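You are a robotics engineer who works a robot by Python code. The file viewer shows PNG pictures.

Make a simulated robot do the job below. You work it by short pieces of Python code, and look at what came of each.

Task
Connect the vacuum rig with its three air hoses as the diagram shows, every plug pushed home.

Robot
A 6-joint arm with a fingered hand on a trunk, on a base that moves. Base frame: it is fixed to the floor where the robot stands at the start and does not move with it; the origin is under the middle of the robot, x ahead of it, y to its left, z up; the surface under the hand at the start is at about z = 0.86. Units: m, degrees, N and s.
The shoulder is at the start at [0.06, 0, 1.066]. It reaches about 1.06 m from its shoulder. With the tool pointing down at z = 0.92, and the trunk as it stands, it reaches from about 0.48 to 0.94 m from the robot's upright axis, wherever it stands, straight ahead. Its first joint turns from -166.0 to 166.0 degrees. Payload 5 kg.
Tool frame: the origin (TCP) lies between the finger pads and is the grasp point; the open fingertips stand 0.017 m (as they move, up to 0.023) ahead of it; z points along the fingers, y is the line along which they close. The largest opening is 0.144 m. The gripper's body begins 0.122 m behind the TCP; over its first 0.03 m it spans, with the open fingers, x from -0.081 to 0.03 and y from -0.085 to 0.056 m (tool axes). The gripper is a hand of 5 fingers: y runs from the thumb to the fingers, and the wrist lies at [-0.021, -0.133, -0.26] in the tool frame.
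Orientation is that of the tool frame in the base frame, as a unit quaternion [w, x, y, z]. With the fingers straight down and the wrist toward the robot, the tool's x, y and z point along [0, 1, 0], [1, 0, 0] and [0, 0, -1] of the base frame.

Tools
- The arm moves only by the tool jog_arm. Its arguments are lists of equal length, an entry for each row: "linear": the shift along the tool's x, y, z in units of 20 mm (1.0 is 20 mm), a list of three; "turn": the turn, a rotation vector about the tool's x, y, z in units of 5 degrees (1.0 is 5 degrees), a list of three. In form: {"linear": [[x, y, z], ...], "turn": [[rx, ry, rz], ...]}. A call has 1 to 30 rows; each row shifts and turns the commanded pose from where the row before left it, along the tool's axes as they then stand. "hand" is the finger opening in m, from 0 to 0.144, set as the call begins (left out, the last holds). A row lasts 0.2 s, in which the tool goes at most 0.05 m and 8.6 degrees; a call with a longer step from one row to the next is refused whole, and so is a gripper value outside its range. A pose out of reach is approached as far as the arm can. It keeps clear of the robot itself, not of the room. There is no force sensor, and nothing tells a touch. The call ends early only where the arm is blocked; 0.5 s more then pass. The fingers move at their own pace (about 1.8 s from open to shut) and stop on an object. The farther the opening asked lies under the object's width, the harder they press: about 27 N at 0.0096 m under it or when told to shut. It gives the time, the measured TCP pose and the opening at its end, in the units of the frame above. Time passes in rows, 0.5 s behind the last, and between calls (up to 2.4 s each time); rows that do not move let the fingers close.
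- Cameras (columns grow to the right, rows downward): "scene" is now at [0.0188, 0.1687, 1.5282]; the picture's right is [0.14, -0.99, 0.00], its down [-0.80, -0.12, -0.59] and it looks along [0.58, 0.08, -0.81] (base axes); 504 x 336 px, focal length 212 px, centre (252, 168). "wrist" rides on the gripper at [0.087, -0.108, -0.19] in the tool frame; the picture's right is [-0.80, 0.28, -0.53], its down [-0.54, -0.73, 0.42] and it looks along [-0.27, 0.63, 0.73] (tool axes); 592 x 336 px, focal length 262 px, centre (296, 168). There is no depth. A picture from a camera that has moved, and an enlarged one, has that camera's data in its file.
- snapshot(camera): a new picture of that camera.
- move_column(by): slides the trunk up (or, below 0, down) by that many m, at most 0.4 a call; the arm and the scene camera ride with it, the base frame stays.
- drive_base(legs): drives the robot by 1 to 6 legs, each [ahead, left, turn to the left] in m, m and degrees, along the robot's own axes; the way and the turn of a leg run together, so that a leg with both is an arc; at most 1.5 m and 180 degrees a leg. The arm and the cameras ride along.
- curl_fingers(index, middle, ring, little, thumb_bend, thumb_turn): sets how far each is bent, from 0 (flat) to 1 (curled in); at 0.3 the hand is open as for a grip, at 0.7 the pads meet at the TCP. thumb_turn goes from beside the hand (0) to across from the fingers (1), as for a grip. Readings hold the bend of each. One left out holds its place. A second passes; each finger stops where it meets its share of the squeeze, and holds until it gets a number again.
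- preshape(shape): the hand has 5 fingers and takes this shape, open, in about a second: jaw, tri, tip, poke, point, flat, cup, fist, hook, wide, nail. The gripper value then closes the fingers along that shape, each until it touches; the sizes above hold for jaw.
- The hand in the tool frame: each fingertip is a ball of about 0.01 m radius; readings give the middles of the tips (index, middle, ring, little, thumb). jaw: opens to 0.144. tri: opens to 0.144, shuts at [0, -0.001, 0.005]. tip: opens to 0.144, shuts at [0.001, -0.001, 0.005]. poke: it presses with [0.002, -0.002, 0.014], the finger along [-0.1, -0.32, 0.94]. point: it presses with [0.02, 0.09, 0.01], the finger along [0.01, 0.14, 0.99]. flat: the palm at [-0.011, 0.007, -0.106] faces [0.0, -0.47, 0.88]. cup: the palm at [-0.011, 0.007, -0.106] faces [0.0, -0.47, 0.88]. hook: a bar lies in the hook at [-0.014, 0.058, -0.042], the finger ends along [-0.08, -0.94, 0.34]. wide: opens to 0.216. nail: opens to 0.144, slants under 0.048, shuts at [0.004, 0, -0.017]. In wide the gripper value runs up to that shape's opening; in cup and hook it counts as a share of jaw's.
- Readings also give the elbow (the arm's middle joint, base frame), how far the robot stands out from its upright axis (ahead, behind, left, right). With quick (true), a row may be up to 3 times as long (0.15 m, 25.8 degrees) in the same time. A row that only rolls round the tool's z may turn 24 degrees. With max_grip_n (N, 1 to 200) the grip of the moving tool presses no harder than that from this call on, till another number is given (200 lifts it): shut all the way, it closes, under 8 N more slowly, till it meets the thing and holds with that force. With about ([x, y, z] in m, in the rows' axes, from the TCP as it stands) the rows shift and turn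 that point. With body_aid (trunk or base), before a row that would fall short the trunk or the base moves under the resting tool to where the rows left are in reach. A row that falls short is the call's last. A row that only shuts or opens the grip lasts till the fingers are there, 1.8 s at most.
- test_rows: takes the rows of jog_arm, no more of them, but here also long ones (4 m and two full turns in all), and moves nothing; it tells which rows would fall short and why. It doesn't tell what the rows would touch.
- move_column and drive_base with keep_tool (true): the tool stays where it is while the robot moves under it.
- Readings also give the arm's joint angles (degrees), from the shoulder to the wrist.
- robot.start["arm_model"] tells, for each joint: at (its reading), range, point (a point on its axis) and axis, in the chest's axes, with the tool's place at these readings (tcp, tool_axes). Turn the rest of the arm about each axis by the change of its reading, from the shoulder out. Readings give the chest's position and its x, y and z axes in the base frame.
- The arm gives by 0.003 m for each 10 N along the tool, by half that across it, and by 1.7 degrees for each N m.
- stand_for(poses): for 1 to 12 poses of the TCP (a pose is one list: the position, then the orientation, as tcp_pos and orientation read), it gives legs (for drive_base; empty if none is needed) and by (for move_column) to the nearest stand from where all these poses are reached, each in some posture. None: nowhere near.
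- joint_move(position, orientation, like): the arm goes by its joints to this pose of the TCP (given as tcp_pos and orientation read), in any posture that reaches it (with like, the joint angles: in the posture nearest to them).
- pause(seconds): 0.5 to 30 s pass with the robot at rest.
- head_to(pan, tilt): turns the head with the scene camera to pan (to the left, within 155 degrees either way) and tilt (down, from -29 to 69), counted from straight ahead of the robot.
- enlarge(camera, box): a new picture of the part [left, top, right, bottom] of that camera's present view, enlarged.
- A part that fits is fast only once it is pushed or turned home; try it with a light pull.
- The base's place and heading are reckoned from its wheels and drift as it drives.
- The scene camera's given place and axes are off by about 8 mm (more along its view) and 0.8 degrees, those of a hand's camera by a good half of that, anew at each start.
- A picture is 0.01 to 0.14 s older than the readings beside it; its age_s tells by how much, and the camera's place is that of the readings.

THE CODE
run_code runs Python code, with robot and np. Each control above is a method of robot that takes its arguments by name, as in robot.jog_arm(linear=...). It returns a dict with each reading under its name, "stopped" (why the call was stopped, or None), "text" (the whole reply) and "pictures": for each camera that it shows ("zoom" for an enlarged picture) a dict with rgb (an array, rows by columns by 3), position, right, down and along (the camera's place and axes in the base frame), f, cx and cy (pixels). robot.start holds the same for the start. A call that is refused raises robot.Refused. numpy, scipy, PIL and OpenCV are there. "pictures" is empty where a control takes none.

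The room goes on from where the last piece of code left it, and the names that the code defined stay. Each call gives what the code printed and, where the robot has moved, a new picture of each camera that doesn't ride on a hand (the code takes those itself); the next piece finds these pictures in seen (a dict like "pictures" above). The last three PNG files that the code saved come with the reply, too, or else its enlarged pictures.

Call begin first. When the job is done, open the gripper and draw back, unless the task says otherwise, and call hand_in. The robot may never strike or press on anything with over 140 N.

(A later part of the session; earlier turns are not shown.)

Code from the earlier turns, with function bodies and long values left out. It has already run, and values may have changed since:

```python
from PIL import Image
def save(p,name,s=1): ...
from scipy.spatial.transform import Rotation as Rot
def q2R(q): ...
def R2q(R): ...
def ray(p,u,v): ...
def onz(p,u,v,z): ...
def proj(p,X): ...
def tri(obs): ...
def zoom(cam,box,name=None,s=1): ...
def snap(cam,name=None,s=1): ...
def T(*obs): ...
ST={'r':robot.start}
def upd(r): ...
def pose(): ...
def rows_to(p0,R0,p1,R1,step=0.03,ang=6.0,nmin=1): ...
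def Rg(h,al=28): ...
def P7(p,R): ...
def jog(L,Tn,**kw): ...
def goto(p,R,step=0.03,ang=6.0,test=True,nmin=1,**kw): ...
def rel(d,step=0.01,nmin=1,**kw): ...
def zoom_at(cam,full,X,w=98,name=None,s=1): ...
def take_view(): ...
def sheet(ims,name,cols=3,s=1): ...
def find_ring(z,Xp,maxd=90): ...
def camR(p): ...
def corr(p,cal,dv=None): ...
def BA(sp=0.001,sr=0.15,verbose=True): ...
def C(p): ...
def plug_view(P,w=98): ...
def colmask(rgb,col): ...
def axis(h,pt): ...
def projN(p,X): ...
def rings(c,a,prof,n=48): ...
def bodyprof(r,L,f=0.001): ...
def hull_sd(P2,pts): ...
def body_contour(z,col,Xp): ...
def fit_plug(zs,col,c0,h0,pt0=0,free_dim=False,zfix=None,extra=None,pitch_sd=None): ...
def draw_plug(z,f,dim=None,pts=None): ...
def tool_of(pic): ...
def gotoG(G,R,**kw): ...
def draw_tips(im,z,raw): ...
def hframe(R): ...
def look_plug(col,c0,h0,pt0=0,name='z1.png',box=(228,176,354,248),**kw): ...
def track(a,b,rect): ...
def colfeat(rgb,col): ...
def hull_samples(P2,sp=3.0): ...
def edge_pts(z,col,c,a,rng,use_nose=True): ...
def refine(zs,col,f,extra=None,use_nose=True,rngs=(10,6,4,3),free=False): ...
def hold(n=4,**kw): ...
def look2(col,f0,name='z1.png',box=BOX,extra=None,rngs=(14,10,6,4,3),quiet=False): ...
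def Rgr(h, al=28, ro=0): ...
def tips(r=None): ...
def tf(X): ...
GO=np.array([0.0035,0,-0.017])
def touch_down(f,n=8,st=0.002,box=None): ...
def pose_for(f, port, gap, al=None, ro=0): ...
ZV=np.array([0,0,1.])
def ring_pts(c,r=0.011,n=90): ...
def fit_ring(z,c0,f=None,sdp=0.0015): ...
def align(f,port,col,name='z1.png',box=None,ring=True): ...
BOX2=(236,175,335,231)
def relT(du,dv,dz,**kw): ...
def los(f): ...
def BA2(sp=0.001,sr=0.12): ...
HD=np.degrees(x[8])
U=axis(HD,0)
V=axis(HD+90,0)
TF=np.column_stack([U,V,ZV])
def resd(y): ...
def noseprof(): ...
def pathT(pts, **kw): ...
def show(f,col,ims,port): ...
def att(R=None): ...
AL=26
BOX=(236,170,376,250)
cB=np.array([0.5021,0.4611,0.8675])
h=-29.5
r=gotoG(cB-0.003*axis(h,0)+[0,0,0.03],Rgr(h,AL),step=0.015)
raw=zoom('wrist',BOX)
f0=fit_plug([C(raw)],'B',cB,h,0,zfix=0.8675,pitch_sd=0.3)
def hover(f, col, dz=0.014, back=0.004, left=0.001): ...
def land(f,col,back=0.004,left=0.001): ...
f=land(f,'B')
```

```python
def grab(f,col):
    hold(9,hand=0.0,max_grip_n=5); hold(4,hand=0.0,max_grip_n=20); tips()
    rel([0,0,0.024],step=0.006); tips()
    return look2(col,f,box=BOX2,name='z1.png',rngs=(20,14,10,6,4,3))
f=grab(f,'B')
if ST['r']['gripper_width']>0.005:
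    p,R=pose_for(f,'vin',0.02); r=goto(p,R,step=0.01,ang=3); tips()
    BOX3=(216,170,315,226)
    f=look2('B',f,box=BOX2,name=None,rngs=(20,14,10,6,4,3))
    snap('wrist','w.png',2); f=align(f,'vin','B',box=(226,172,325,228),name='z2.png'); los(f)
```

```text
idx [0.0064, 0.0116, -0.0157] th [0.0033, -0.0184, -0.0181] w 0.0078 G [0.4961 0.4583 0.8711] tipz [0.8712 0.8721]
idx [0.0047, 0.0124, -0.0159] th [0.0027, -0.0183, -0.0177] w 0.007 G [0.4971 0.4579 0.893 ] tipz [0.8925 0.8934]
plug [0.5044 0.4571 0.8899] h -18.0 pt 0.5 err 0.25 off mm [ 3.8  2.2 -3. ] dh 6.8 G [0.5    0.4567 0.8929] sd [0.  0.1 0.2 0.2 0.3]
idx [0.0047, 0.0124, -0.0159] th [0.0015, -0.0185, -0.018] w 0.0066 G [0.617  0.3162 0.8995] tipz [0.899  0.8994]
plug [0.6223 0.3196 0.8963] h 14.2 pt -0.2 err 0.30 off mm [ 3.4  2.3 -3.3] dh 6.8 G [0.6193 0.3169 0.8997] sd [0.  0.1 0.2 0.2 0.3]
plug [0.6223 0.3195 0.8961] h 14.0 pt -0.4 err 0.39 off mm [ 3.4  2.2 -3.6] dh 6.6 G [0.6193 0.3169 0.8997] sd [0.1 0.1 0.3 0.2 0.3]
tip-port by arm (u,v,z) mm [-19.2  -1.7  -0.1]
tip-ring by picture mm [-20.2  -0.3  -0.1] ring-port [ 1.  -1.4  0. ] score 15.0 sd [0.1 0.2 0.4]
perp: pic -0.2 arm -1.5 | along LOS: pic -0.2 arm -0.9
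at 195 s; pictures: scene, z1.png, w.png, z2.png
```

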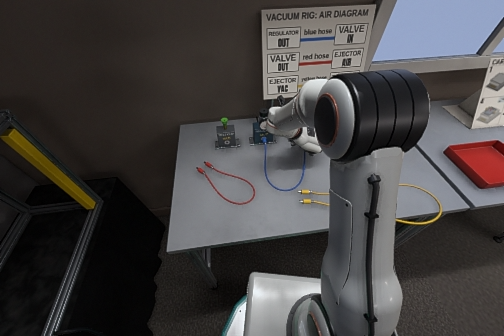

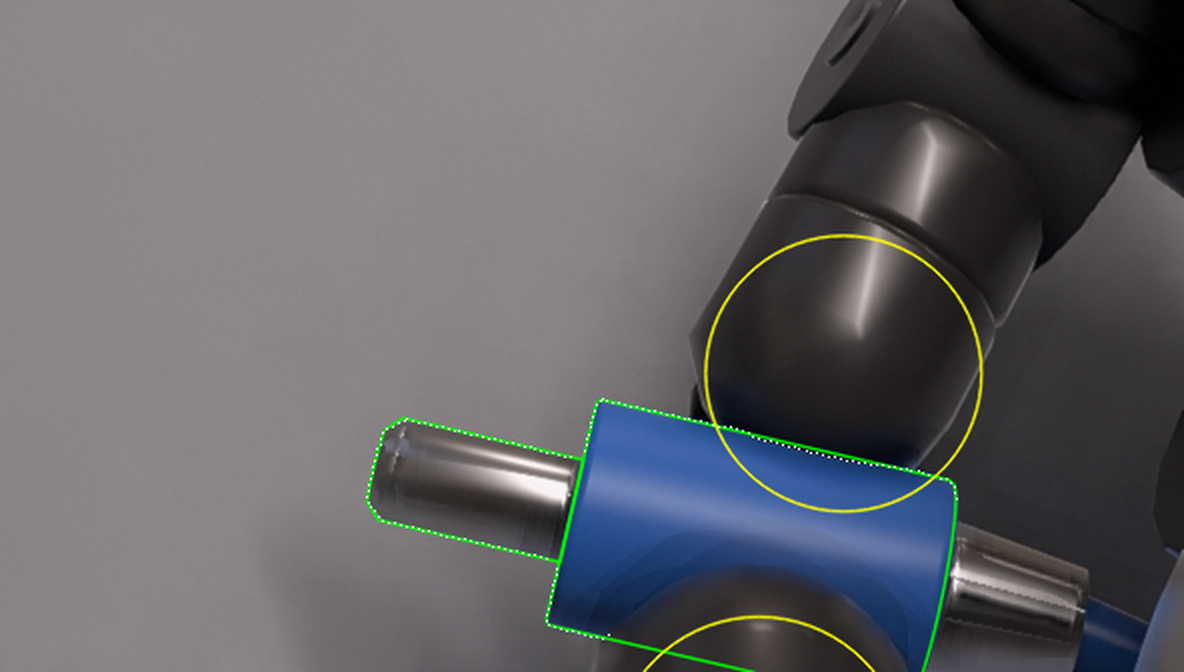

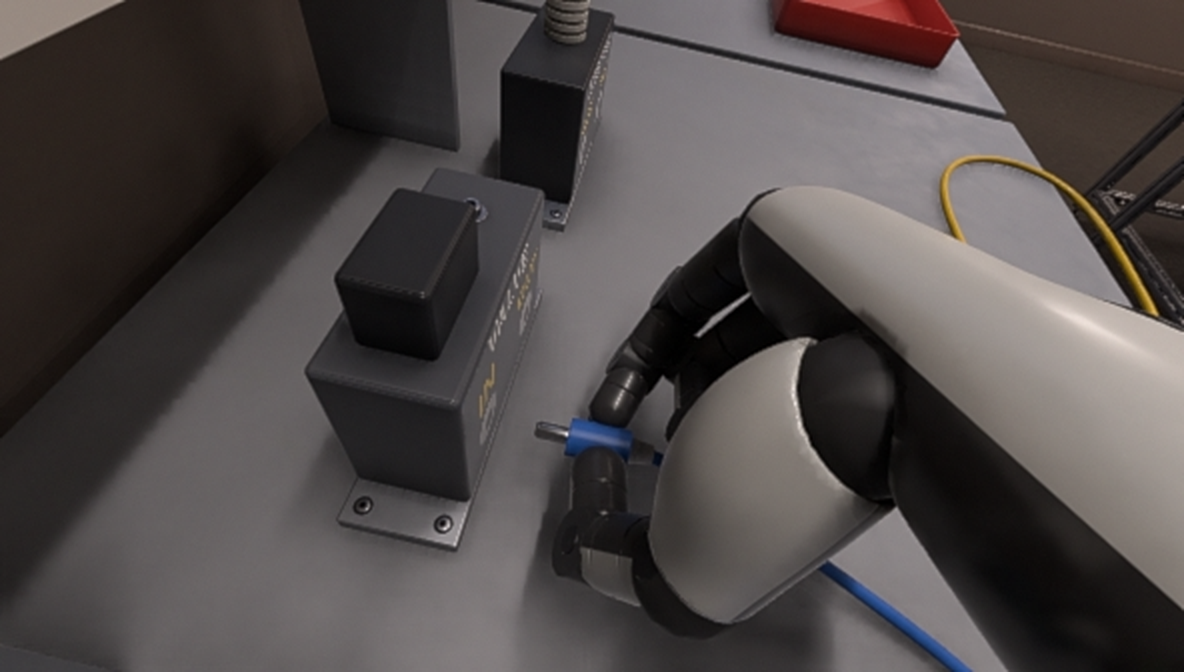

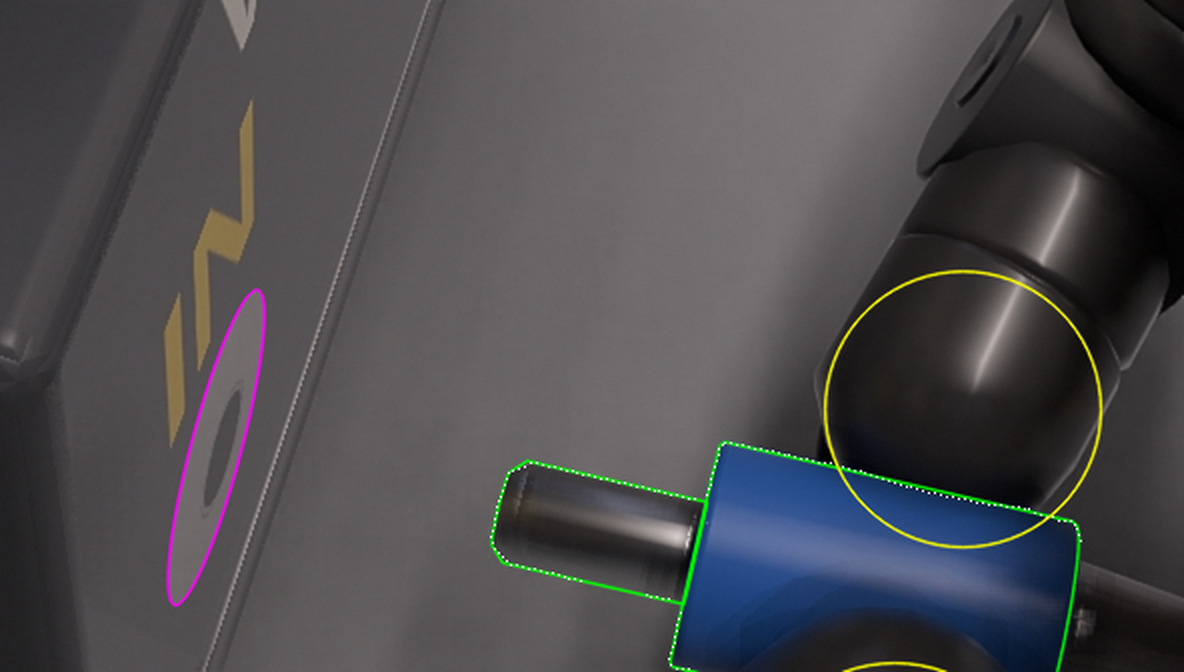

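```python
LOSB=0.0006
def trim(f,w_los=0.7):
    pp,l=los(f); e=f['e']@pp*pp+w_los*((f['e']@l+f['e_abs']@l)/2-LOSB)*l; return -e*1000
def enter(f,port,col,depth=8):
    c=trim(f); relT(-f['e'][0]*1000-9,c[1],c[2],step=0.004); f=align(f,port,col,name=None)
    c=trim(f); relT(-f['e'][0]*1000-3.5,c[1],c[2]); f=align(f,port,col,name='z1.png')
    c=trim(f,0.3); u0=f['e'][0]-f['e_abs'][0]; relT(-f['e'][0]*1000+4,c[1]*0.8,c[2]*0.8,step=0.002); tips()
    f=align(f,port,col,ring=False,name=None); Image.fromarray(f['raw']['rgb']).resize((1184,672),Image.LANCZOS).save('z2.png')
    print('depth approx %.1f'%((f['e_abs'][0]+u0)*1000)); return f
f=enter(f,'vin','B')
```

```text
perp: pic -0.2 arm -1.5 | along LOS: pic -0.2 arm -0.9
plug [0.6322 0.3228 0.8969] h 14.0 pt -0.4 err 0.33 off mm [ 3.3  2.5 -3.1] dh 6.7 G [0.6292 0.3199 0.9   ] sd [0.  0.1 0.2 0.2 0.3]
tip-port by arm (u,v,z) mm [-8.9 -1.   0.7]
tip-ring by picture mm [-9.1  0.4  0.7] ring-port [ 0.2 -1.4  0. ] score 15.0 sd [0.1 0.4 0.7]
perp: pic 0.1 arm -1.2 | along LOS: pic 0.8 arm 0.2
plug [0.6371 0.3249 0.8973] h 13.9 pt -0.7 err 0.26 off mm [ 3.3  2.4 -3.3] dh 6.5 G [0.6341 0.3221 0.9005] sd [0.  0.1 0.2 0.2 0.3]
tip-port by arm (u,v,z) mm [-3.6 -0.2  0.9]
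tip-ring by picture mm [-3.9  0.8  0.5] ring-port [ 0.4 -0.9  0.5] score 13.6 sd [0.1 0.4 0.7]
perp: pic 0.4 arm -0.6 | along LOS: pic 0.8 arm 0.8
idx [0.0047, 0.0124, -0.0159] th [0.0015, -0.0185, -0.018] w 0.0067 G [0.6408 0.3235 0.9013] tipz [0.9009 0.9013]
plug [0.6453 0.3269 0.897 ] h 14.5 pt -0.2 err 0.39 off mm [ 3.1  2.6 -2.8] dh 7.2 G [0.6426 0.324  0.8998] sd [0.  0.1 0.2 0.3 0.5]
tip-port by arm (u,v,z) mm [4.8 0.1 0.9]
depth approx 4.5
at 199 s; pictures: scene, z1.png, z2.png
```

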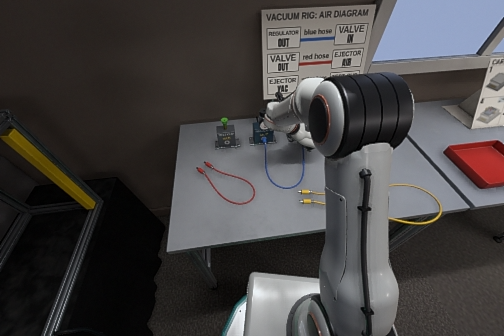

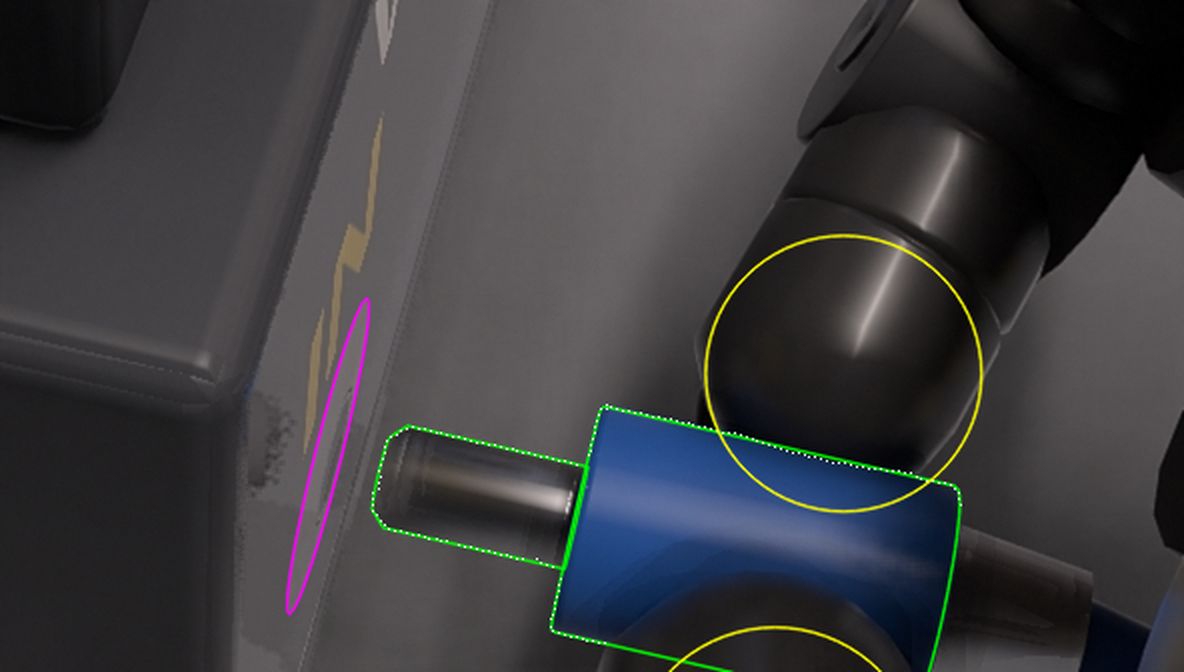

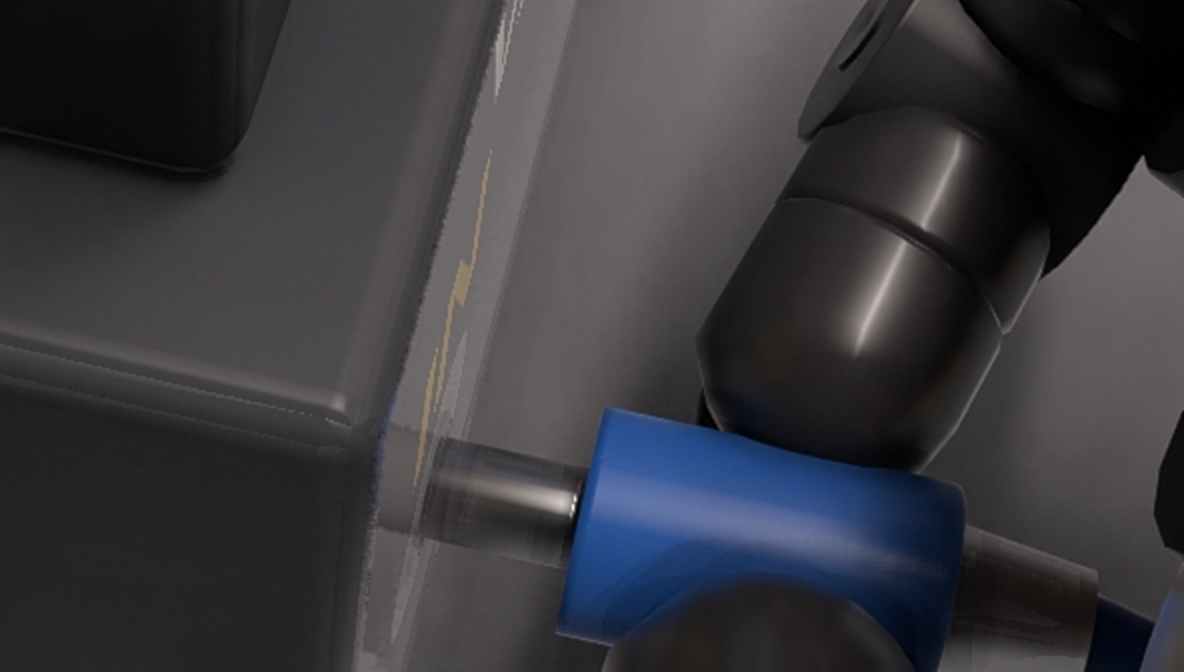

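```python
ims=[]
for du,dz in ((4,-0.5),(3,-0.8),(2,-0.6)):
    r=relT(du,0,dz,step=0.0015); tips(); f=show(f,'B',ims,'vin')
sheet(ims,'s.png',2,1.3)
```

```text
idx [0.0047, 0.0124, -0.0159] th [0.0034, -0.0168, -0.0187] w 0.0072 G [0.6435 0.325  0.8986] tipz [0.8982 0.9001]
plug [0.6476 0.3276 0.8973] h 13.6 pt 0.7 err 0.29 off mm [ 2.9  2.  -2.9] dh 6.3 G [0.6449 0.3252 0.9002] sd [0.  0.2 0.3 0.2 0.4]
   body front [-6.7  0.   1.3]
idx [0.0047, 0.0124, -0.0159] th [0.0022, -0.0169, -0.0182] w 0.0072 G [0.6448 0.3243 0.9003] tipz [0.8999 0.9008]
plug [0.6495 0.3283 0.8967] h 13.3 pt 0.4 err 0.36 off mm [ 2.6  2.3 -2.3] dh 6.0 G [0.6472 0.3257 0.8991] sd [0.  0.2 0.3 0.2 0.4]
   body front [-4.7  0.2  0.7]
idx [0.0047, 0.0124, -0.0159] th [0.0022, -0.0169, -0.0182] w 0.007 G [0.6466 0.3262 0.8991] tipz [0.8987 0.8996]
plug [0.6508 0.3281 0.8964] h 13.2 pt 0.5 err 0.48 off mm [ 2.2  2.2 -2.4] dh 6.0 G [0.6489 0.3256 0.8987] sd [0.1 0.2 0.4 0.3 0.5]
   body front [-3.4 -0.3  0.4]
at 201 s; pictures: scene, s.png
```

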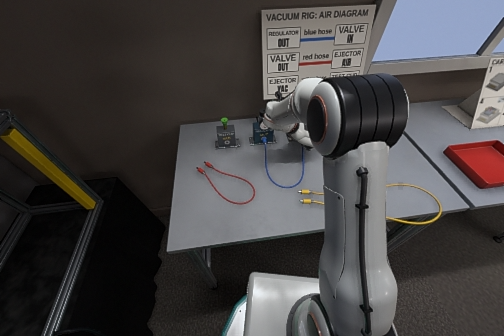

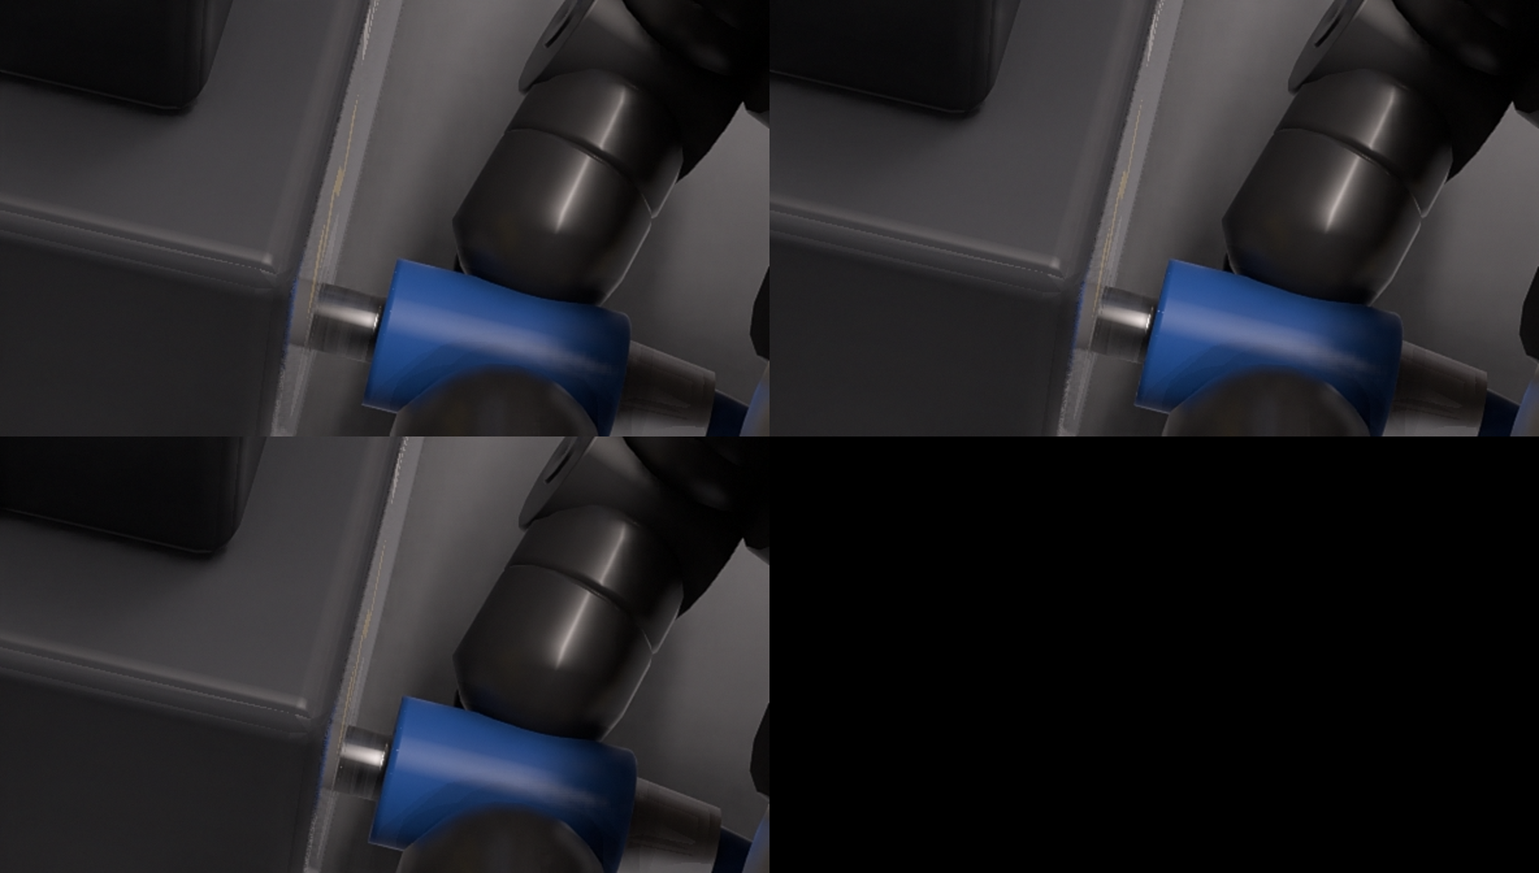

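```python
def to_shoulder(f,port,col,ro=0,unload=(-3,0,1.2)):
    ims=[]
    relT(*unload,step=0.0015); hold(5,hand=0.028); f=show(f,col,ims,port)
    R=Rgr(HD-0.5,AL,ro); e1=Rot.from_rotvec(U*np.radians(ro)).as_matrix()
    # pinch point 20 mm behind the body's middle, placed as it was in the push that worked
    c=f['c']; G=c-U*0.020+e1@(-V*0.0015+ZV*0.0008); p0,R0=pose()
    L,Tn=rows_to(f['p'],f['R'],G-R@GO,R,0.004,2,3); jog(L,Tn)
    f=show(dict(c=f['c'],h=HD,pt=0),col,ims,port)
    d=TF.T@(f['c']-U*0.020+e1@(-V*0.0015+ZV*0.0008)-f['G'])*1000; print('residual',d)
    if np.abs(d).max()>1.2: relT(*d); f=show(dict(c=f['c'],h=HD,pt=0),col,ims,port)
    hold(6,hand=0.0,max_grip_n=27); tips(); f=show(f,col,ims,port)
    sheet(ims,'s.png',2,1.3); return f
f=to_shoulder(f,'vin','B')
```

```text
plug [0.6491 0.3295 0.897 ] h 12.8 pt 0.5 err 0.25 off mm [ 1.8  2.  -2.3] dh 5.5 G [0.6476 0.3273 0.8993] sd [0.1 0.2 0.3 1.1 2. ]
   body front [-4.7  1.5  1. ]
plug [0.6501 0.3291 0.8964] h 13.2 pt 1.2 err 0.10 off mm [20.1  1.4 -0.9] dh -0.5 G [0.6309 0.323  0.8974] sd [0.  0.1 0.1 0.2 0.4]
   body front [-3.9  0.8  0.4]
residual [ 0.0787 -0.2623 -0.1051]
idx [0.0044, 0.0094, -0.0154] th [0.0024, -0.0151, -0.018] w 0.0019 G [0.6281 0.3213 0.898 ] tipz [0.897  0.8984]
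plug [0.6497 0.3283 0.8961] h 13.9 pt 0.5 err 0.22 off mm [20.6  1.5 -0.5] dh 0.2 G [0.6301 0.3219 0.8965] sd [0.1 0.1 0.2 0.2 0.4]
   body front [-4.4  0.2  0.1]
at 208 s; pictures: scene, s.png
```

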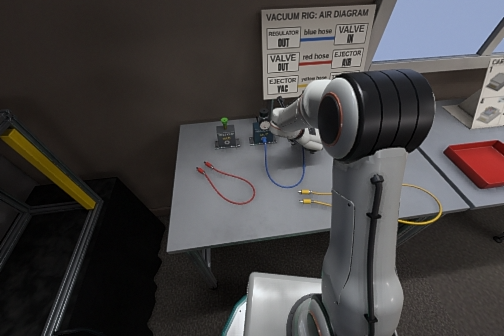

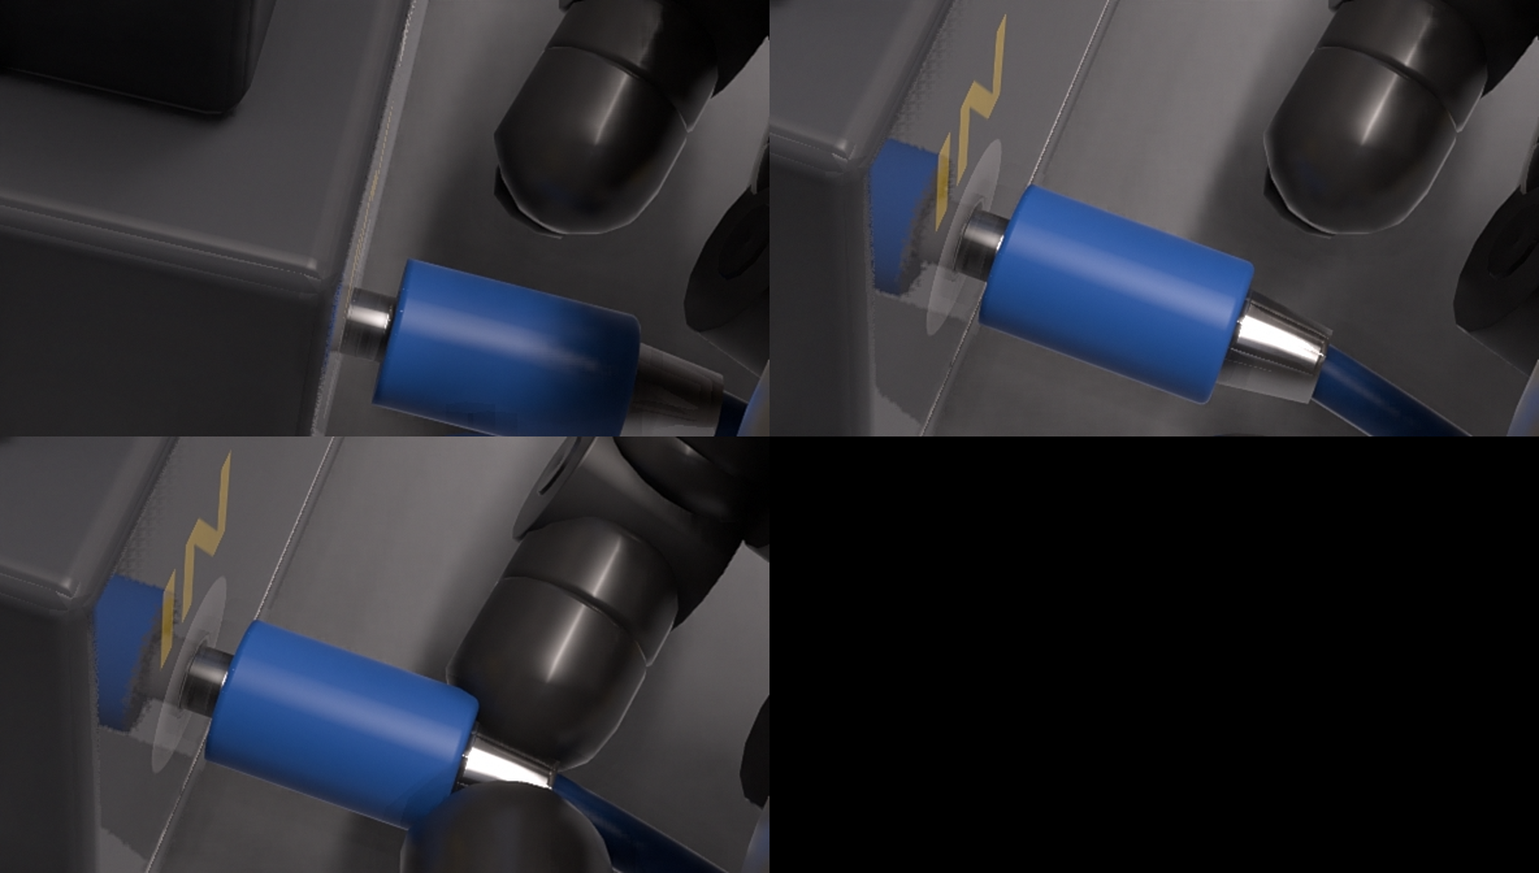

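```python
def push(f,port,col,steps=((4,-0.6),(3,-0.6),(3,-0.5),(2.5,0))):
    ims=[]
    for du,dz in steps:
        relT(du,0,dz,step=0.0015); f=show(f,col,ims,port)
    tips(); sheet(ims,'s.png',2,1.3); return f
f=push(f,'vin','B')
```

```text
plug [0.6486 0.3282 0.8973] h 14.7 pt 1.0 err 0.21 off mm [20.3  1.8 -0.3] dh 1.1 G [0.6293 0.3217 0.8976] sd [0.1 0.1 0.2 0.2 0.4]
   body front [-5.6  0.3  1.3]
plug [0.6507 0.3277 0.8977] h 15.6 pt 2.4 err 0.20 off mm [19.9  2.   0.2] dh 2.2 G [0.6319 0.3212 0.8975] sd [0.1 0.1 0.2 0.3 0.5]
   body front [-3.6 -0.6  1.7]
plug [0.6533 0.3292 0.8969] h 16.4 pt 2.3 err 0.18 off mm [19.8  2.3  0.3] dh 3.0 G [0.6346 0.3224 0.8966] sd [0.1 0.1 0.2 0.3 0.5]
   body front [-0.7  0.2  0.9]
plug [0.6534 0.3293 0.897 ] h 16.4 pt 2.7 err 0.23 off mm [19.6  2.3  0.5] dh 3.1 G [0.6348 0.3225 0.8966] sd [0.1 0.1 0.2 0.3 0.5]
   body front [-0.6  0.3  1. ]
idx [0.0056, 0.0095, -0.0156] th [0.0007, -0.0136, -0.018] w 0.0026 G [0.6337 0.3206 0.896 ] tipz [0.8957 0.8957]
at 211 s; pictures: scene, s.png
```

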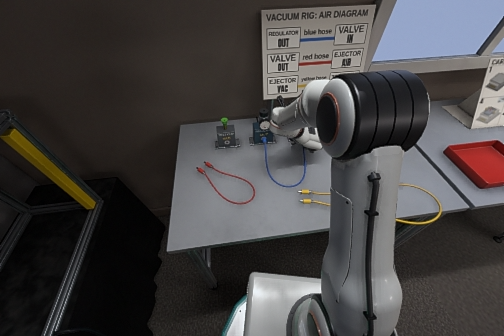

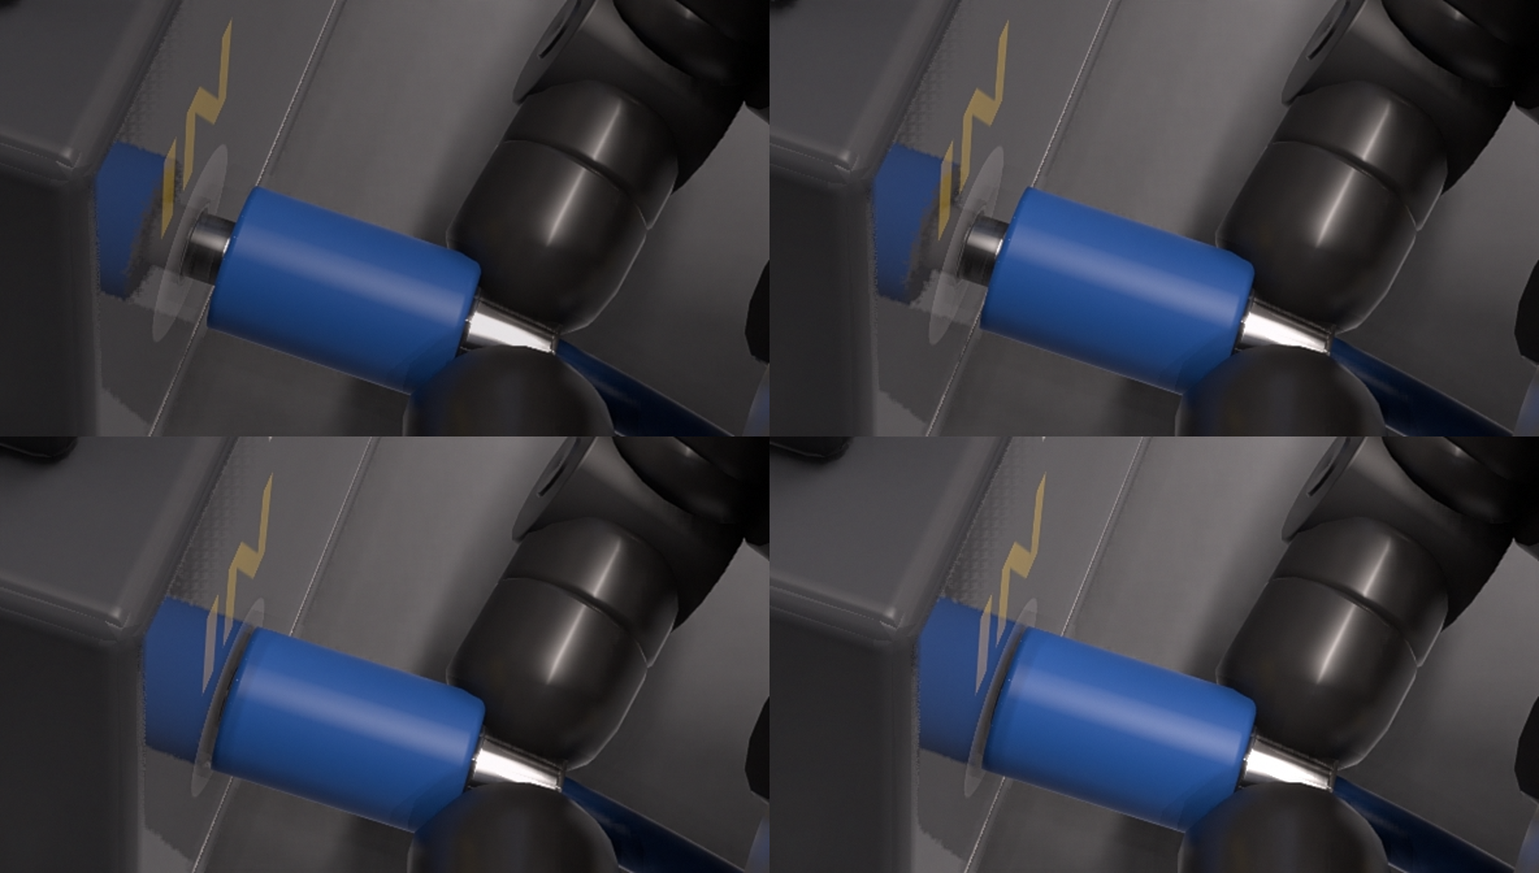

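```python
ims=[]
relT(2.5,0,0,step=0.0015); f=show(f,'B',ims,'vin')
relT(-8.5,0,1.5,step=0.002); f=show(f,'B',ims,'vin')
hold(5,hand=0.028); f=show(f,'B',ims,'vin'); sheet(ims,'s.png',2,1.3)
```

```text
plug [0.6552 0.3285 0.8956] h 16.3 pt 2.6 err 0.19 off mm [19.2  2.5  0.8] dh 3.2 G [0.637  0.3217 0.8947] sd [0.1 0.1 0.2 0.2 0.4]
   body front [ 1.  -1.  -0.4]
plug [0.655  0.3283 0.8966] h 16.5 pt 1.7 err 0.16 off mm [19.5  2.5  0.7] dh 3.0 G [0.6366 0.3214 0.8959] sd [0.1 0.1 0.2 0.3 0.5]
   body front [ 0.7 -1.1  0.6]
plug [0.6569 0.3279 0.8976] h 14.5 pt -2.3 err 0.20 off mm [19.6  0.8 -0.1] dh 0.7 G [0.638  0.3225 0.8977] sd [0.1 0.1 0.2 0.5 0.8]
   body front [ 2.4 -1.9  1.6]
at 215 s; pictures: scene, s.png
```

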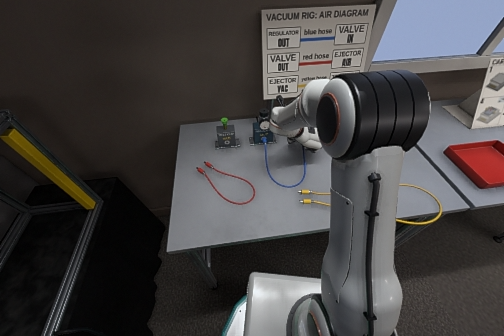

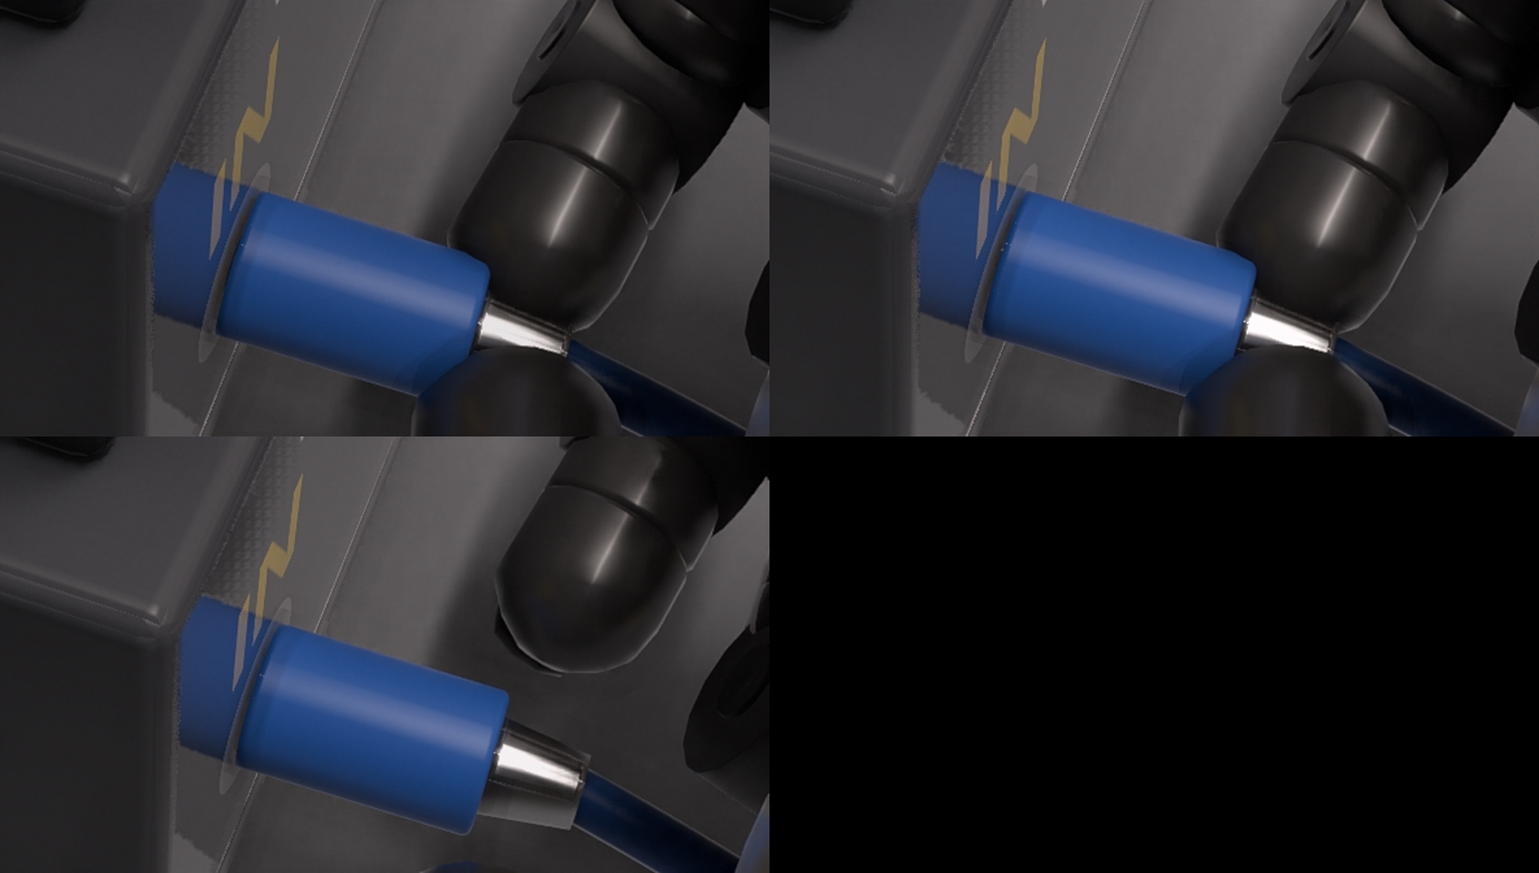

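```python
def pulltest(f,port,col,ro=0):
    ims=[]; e1=Rot.from_rotvec(U*np.radians(ro)).as_matrix()
    d=TF.T@(f['c']-U*0.006+e1@(-V*0.002+ZV*0.0003)-f['G'])*1000; relT(*d); f=show(dict(c=f['c'],h=HD,pt=0),col,ims,port)
    hold(6,hand=0.0,max_grip_n=20); tips(); f=show(f,col,ims,port)
    relT(-3.5,0,0.5,step=0.001); f=show(f,col,ims,port)
    relT(6.5,0,-1.1,step=0.0015); relT(-3,0,0.6); hold(5,hand=0.03); f=show(f,col,ims,port)
    sheet(ims,'s.png',2,1.3); return f
f=pulltest(f,'vin','B')
```

```text
plug [0.6542 0.3292 0.8961] h 17.8 pt 4.0 err 0.22 off mm [ 4.   3.4 -0.6] dh 4.1 G [0.6511 0.3249 0.8967] sd [0.  0.1 0.2 0.2 0.4]
   body front [ 0.2 -0.   0.1]
idx [0.0072, 0.0106, -0.0156] th [0.0028, -0.0194, -0.018] w 0.0079 G [0.6501 0.3234 0.8979] tipz [0.8983 0.8985]
plug [0.6552 0.3274 0.8976] h 16.0 pt 0.2 err 0.33 off mm [4.4 3.6 0.6] dh 2.4 G [0.6518 0.3229 0.8971] sd [0.1 0.1 0.2 0.3 0.5]
   body front [ 0.7 -2.   1.6]
plug [0.6546 0.3291 0.8988] h 15.8 pt -0.3 err 0.37 off mm [5.1 3.5 0.4] dh 2.1 G [0.6505 0.3245 0.8983] sd [0.1 0.1 0.2 0.3 0.5]
   body front [ 0.6 -0.2  2.8]
plug [0.6552 0.3289 0.8966] h 17.0 pt 4.5 err 0.21 off mm [ 3.6  2.7 -0.7] dh 3.3 G [0.6524 0.3254 0.8973] sd [0.  0.1 0.2 0.2 0.4]
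   body front [ 1.1 -0.6  0.6]
at 224 s; pictures: scene, s.png
```

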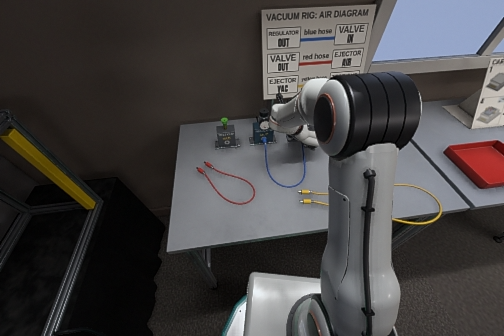

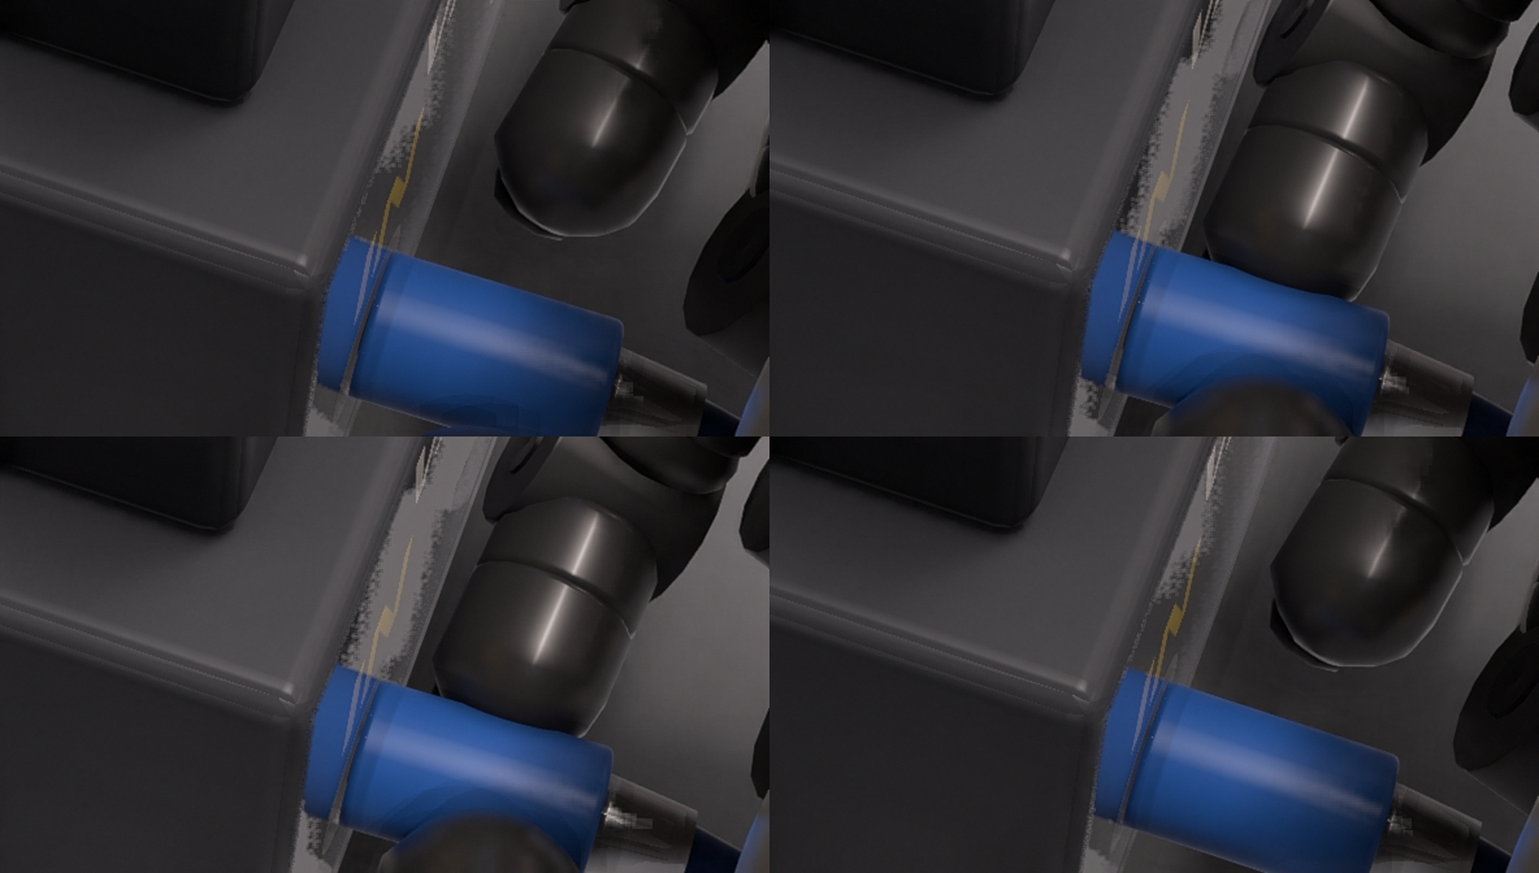

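```python
r=relT(-15,0,8,step=0.006); r=relT(-40,0,80,step=0.02)
r=gotoG([0.47,0.66,0.97],Rgr(50,AL)); tips()
full=C(snap('wrist','w.png',2)); sc=snap('scene'); zs=zoom('scene',[180,130,330,230],'z1.png',2)
```

```text
idx [0.0032, 0.0262, -0.0159] th [0.0027, -0.0269, -0.0174] w 0.0314 G [0.4687 0.6616 0.9721] tipz [0.971  0.9721]
at 230 s; pictures: scene, w.png, z1.png
```

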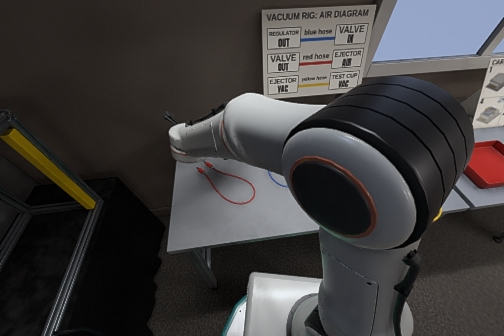

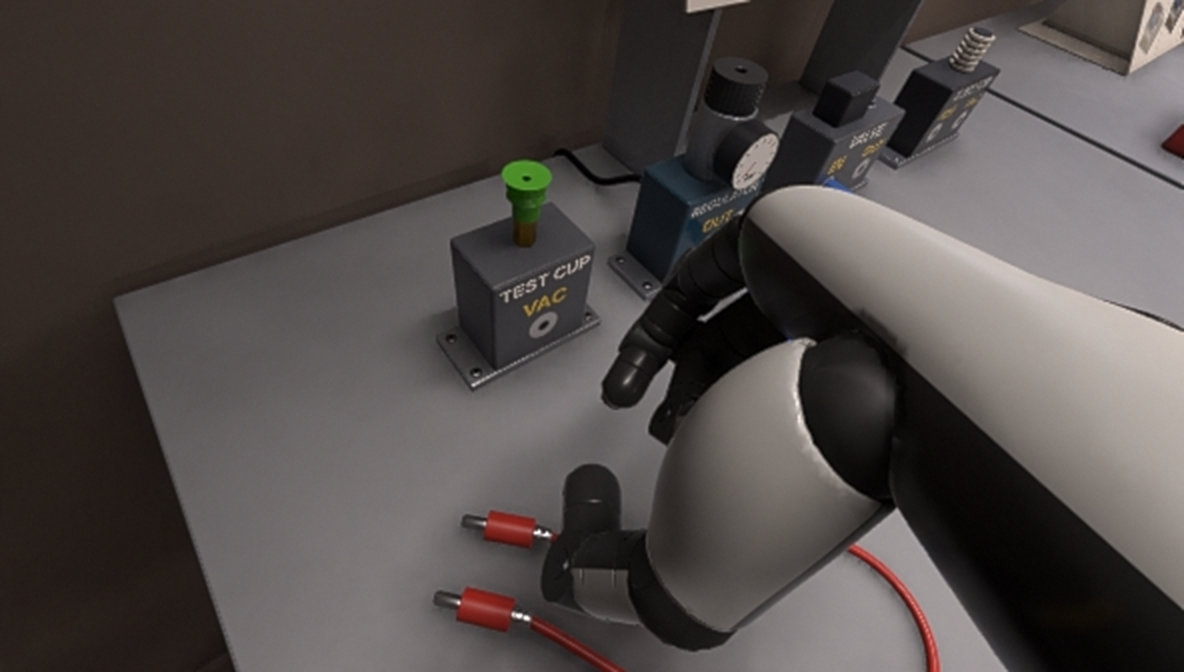

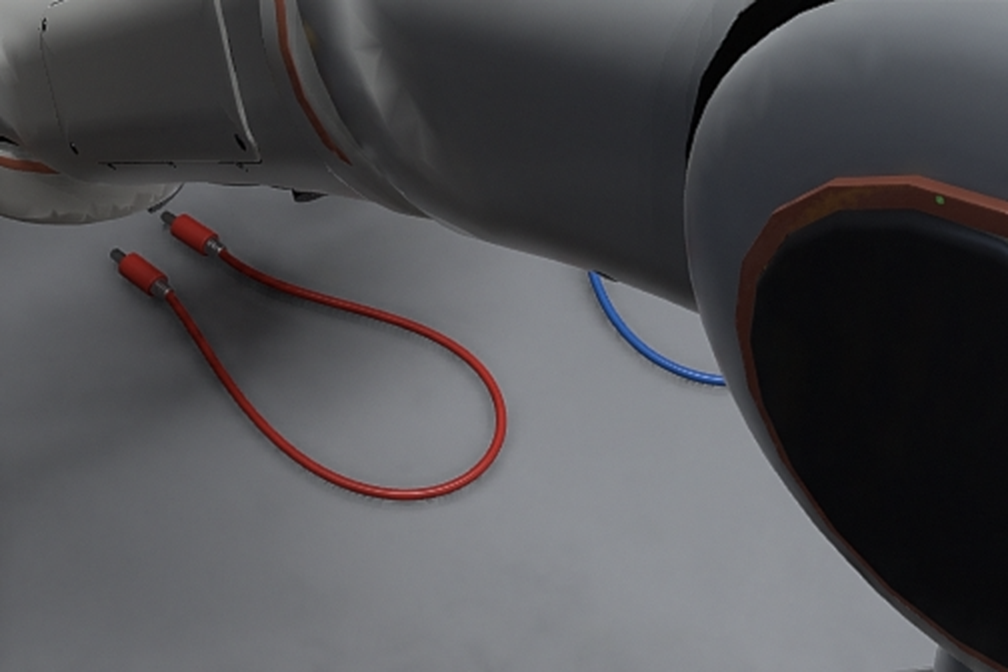

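```python
RP={}
for k,(u,v) in {'R1':(510/2,529/2),'R2':(487/2,609/2)}.items():
    c0=onz(full,u,v,0.8685); z=C(zoom_at('wrist',full,c0)); g=refine([z],'R',fit_plug([z],'R',c0,55,0,zfix=0.8685,pitch_sd=0.3))
    o,d=ray(z,*proj(z,g['c'])); RP[k]=(o+d*(0.8685-o[2])/d[2],g['h']); print(k,RP[k],g['c'],g['pt'],g['err'])
print('lateral',(RP['R2'][0]-RP['R1'][0])@axis(RP['R2'][1]+90,0),'along',(RP['R2'][0]-RP['R1'][0])@axis(RP['R2'][1],0))
pts=np.array([onz(zs,u/2,v/2,0.863) for u,v in [(222,252),(280,287),(400,320),(470,358),(502,420),(475,475),(400,495),(300,458),(230,385),(170,295)]]); print('hose len',np.linalg.norm(np.diff(pts,axis=0),axis=1).sum())
r=upd(robot.preshape(shape='tip')); GN=GO.copy(); GT=np.array([0,0,0.005]); GO=GT
c,h=RP['R2']; r=gotoG(c+0.003*axis(h+90,0)+[0,0,0.05],Rgr(h,24,-1),hand=0.028); r=hold(4)
r=gotoG(c+0.003*axis(h+90,0)+[0,0,0.024],Rgr(h,24,-1),step=0.01); tips()
BOXT=(228,176,368,256); raw=zoom('wrist',BOXT); f=look2('R',fit_plug([C(raw)],'R',c,h,0,zfix=0.8685,pitch_sd=0.3),box=BOXT)
```

```text
R1 (array([0.4786, 0.7009, 0.8685]), np.float64(58.21319837349815)) [0.4783 0.701  0.8694] -0.3490484346417321 0.21077768964271631
R2 (array([0.445 , 0.7242, 0.8685]), np.float64(55.67966279504209)) [0.445  0.7242 0.8686] 0.11203909696434017 0.20979941479632844
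lateral 0.0408215203755626 along 0.0003415643534597306
hose len 0.5062593598574526
idx [0.0011, 0.0225, 0.0047] th [0.0001, -0.0254, 0.0041] w 0.0295 G [0.4414 0.7252 0.8926] tipz [0.8938 0.893 ]
plug [0.4448 0.7254 0.8697] h 55.3 pt -0.7 err 0.06 off mm [  0.2  -1.2 -21.5] dh -0.3 G [0.4437 0.726  0.8912] sd [0.3 0.1 0.6 0.4 0.7]
at 234 s; pictures: scene, z1.png
```

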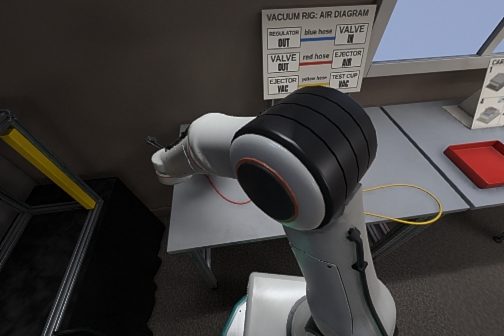

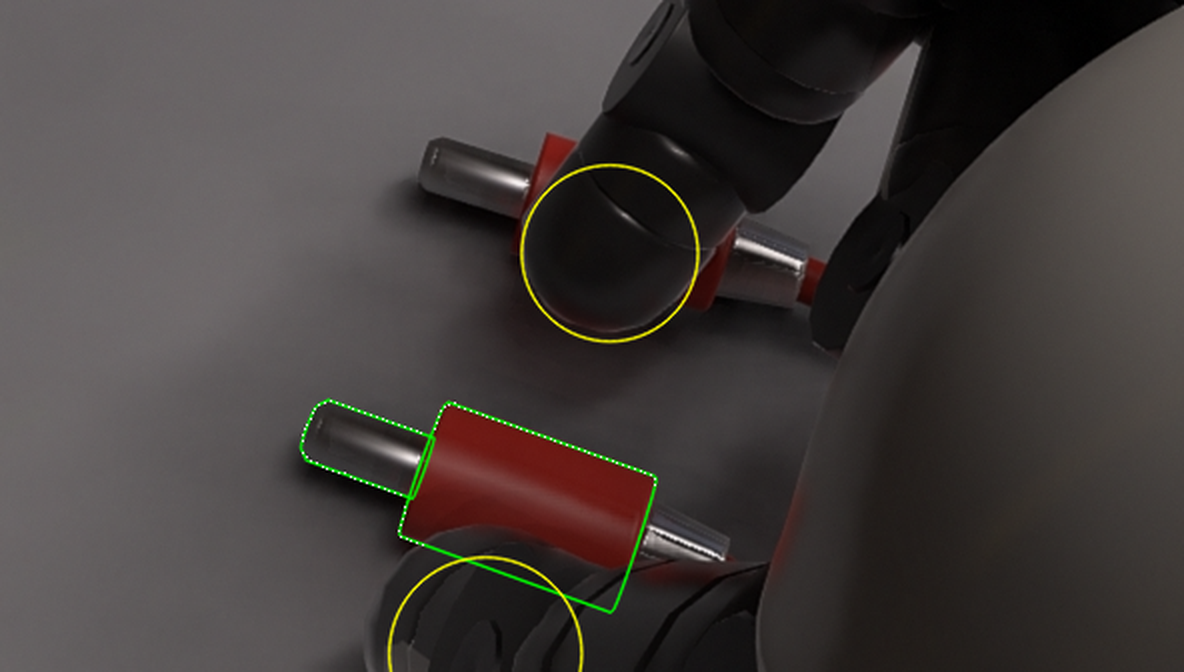

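```python
ims=[]
r=rel(f['H']@np.array([-0.001,0.0,0.8735-0.892]),step=0.004); tips(); ims.append(zoom('wrist',BOXT)['rgb'])
r=hold(7,hand=0.0,max_grip_n=12); tips(); ims.append(zoom('wrist',BOXT)['rgb'])
if r['gripper_width']>0.004:
    r=rel([0,0,0.005],step=0.003); r=rel(f['H']@np.array([-0.015,0.05,0]),step=0.008); r=rel([0,0,-0.004],step=0.002); tips(); ims.append(zoom('wrist',BOXT)['rgb'])
    r=hold(5,hand=0.03); r=rel([0,0,0.07],step=0.015)
sheet(ims,'s.png',2); snap('wrist','w.png',2);
```

```text
idx [0.0011, 0.0225, 0.0047] th [-0.0002, -0.025, 0.0036] w 0.0295 G [0.4406 0.7263 0.8744] tipz [0.8756 0.8751]
idx [0.0006, 0.0127, 0.004] th [-0.0005, -0.015, 0.0048] w 0.0099 G [0.4409 0.7263 0.8747] tipz [0.8762 0.8744]
idx [0.0029, 0.0081, 0.0057] th [0.0007, -0.0099, 0.0028] w 0.0046 G [0.3923 0.7409 0.8788] tipz [0.8795 0.8808]
at 246 s; pictures: scene, s.png, w.png
```

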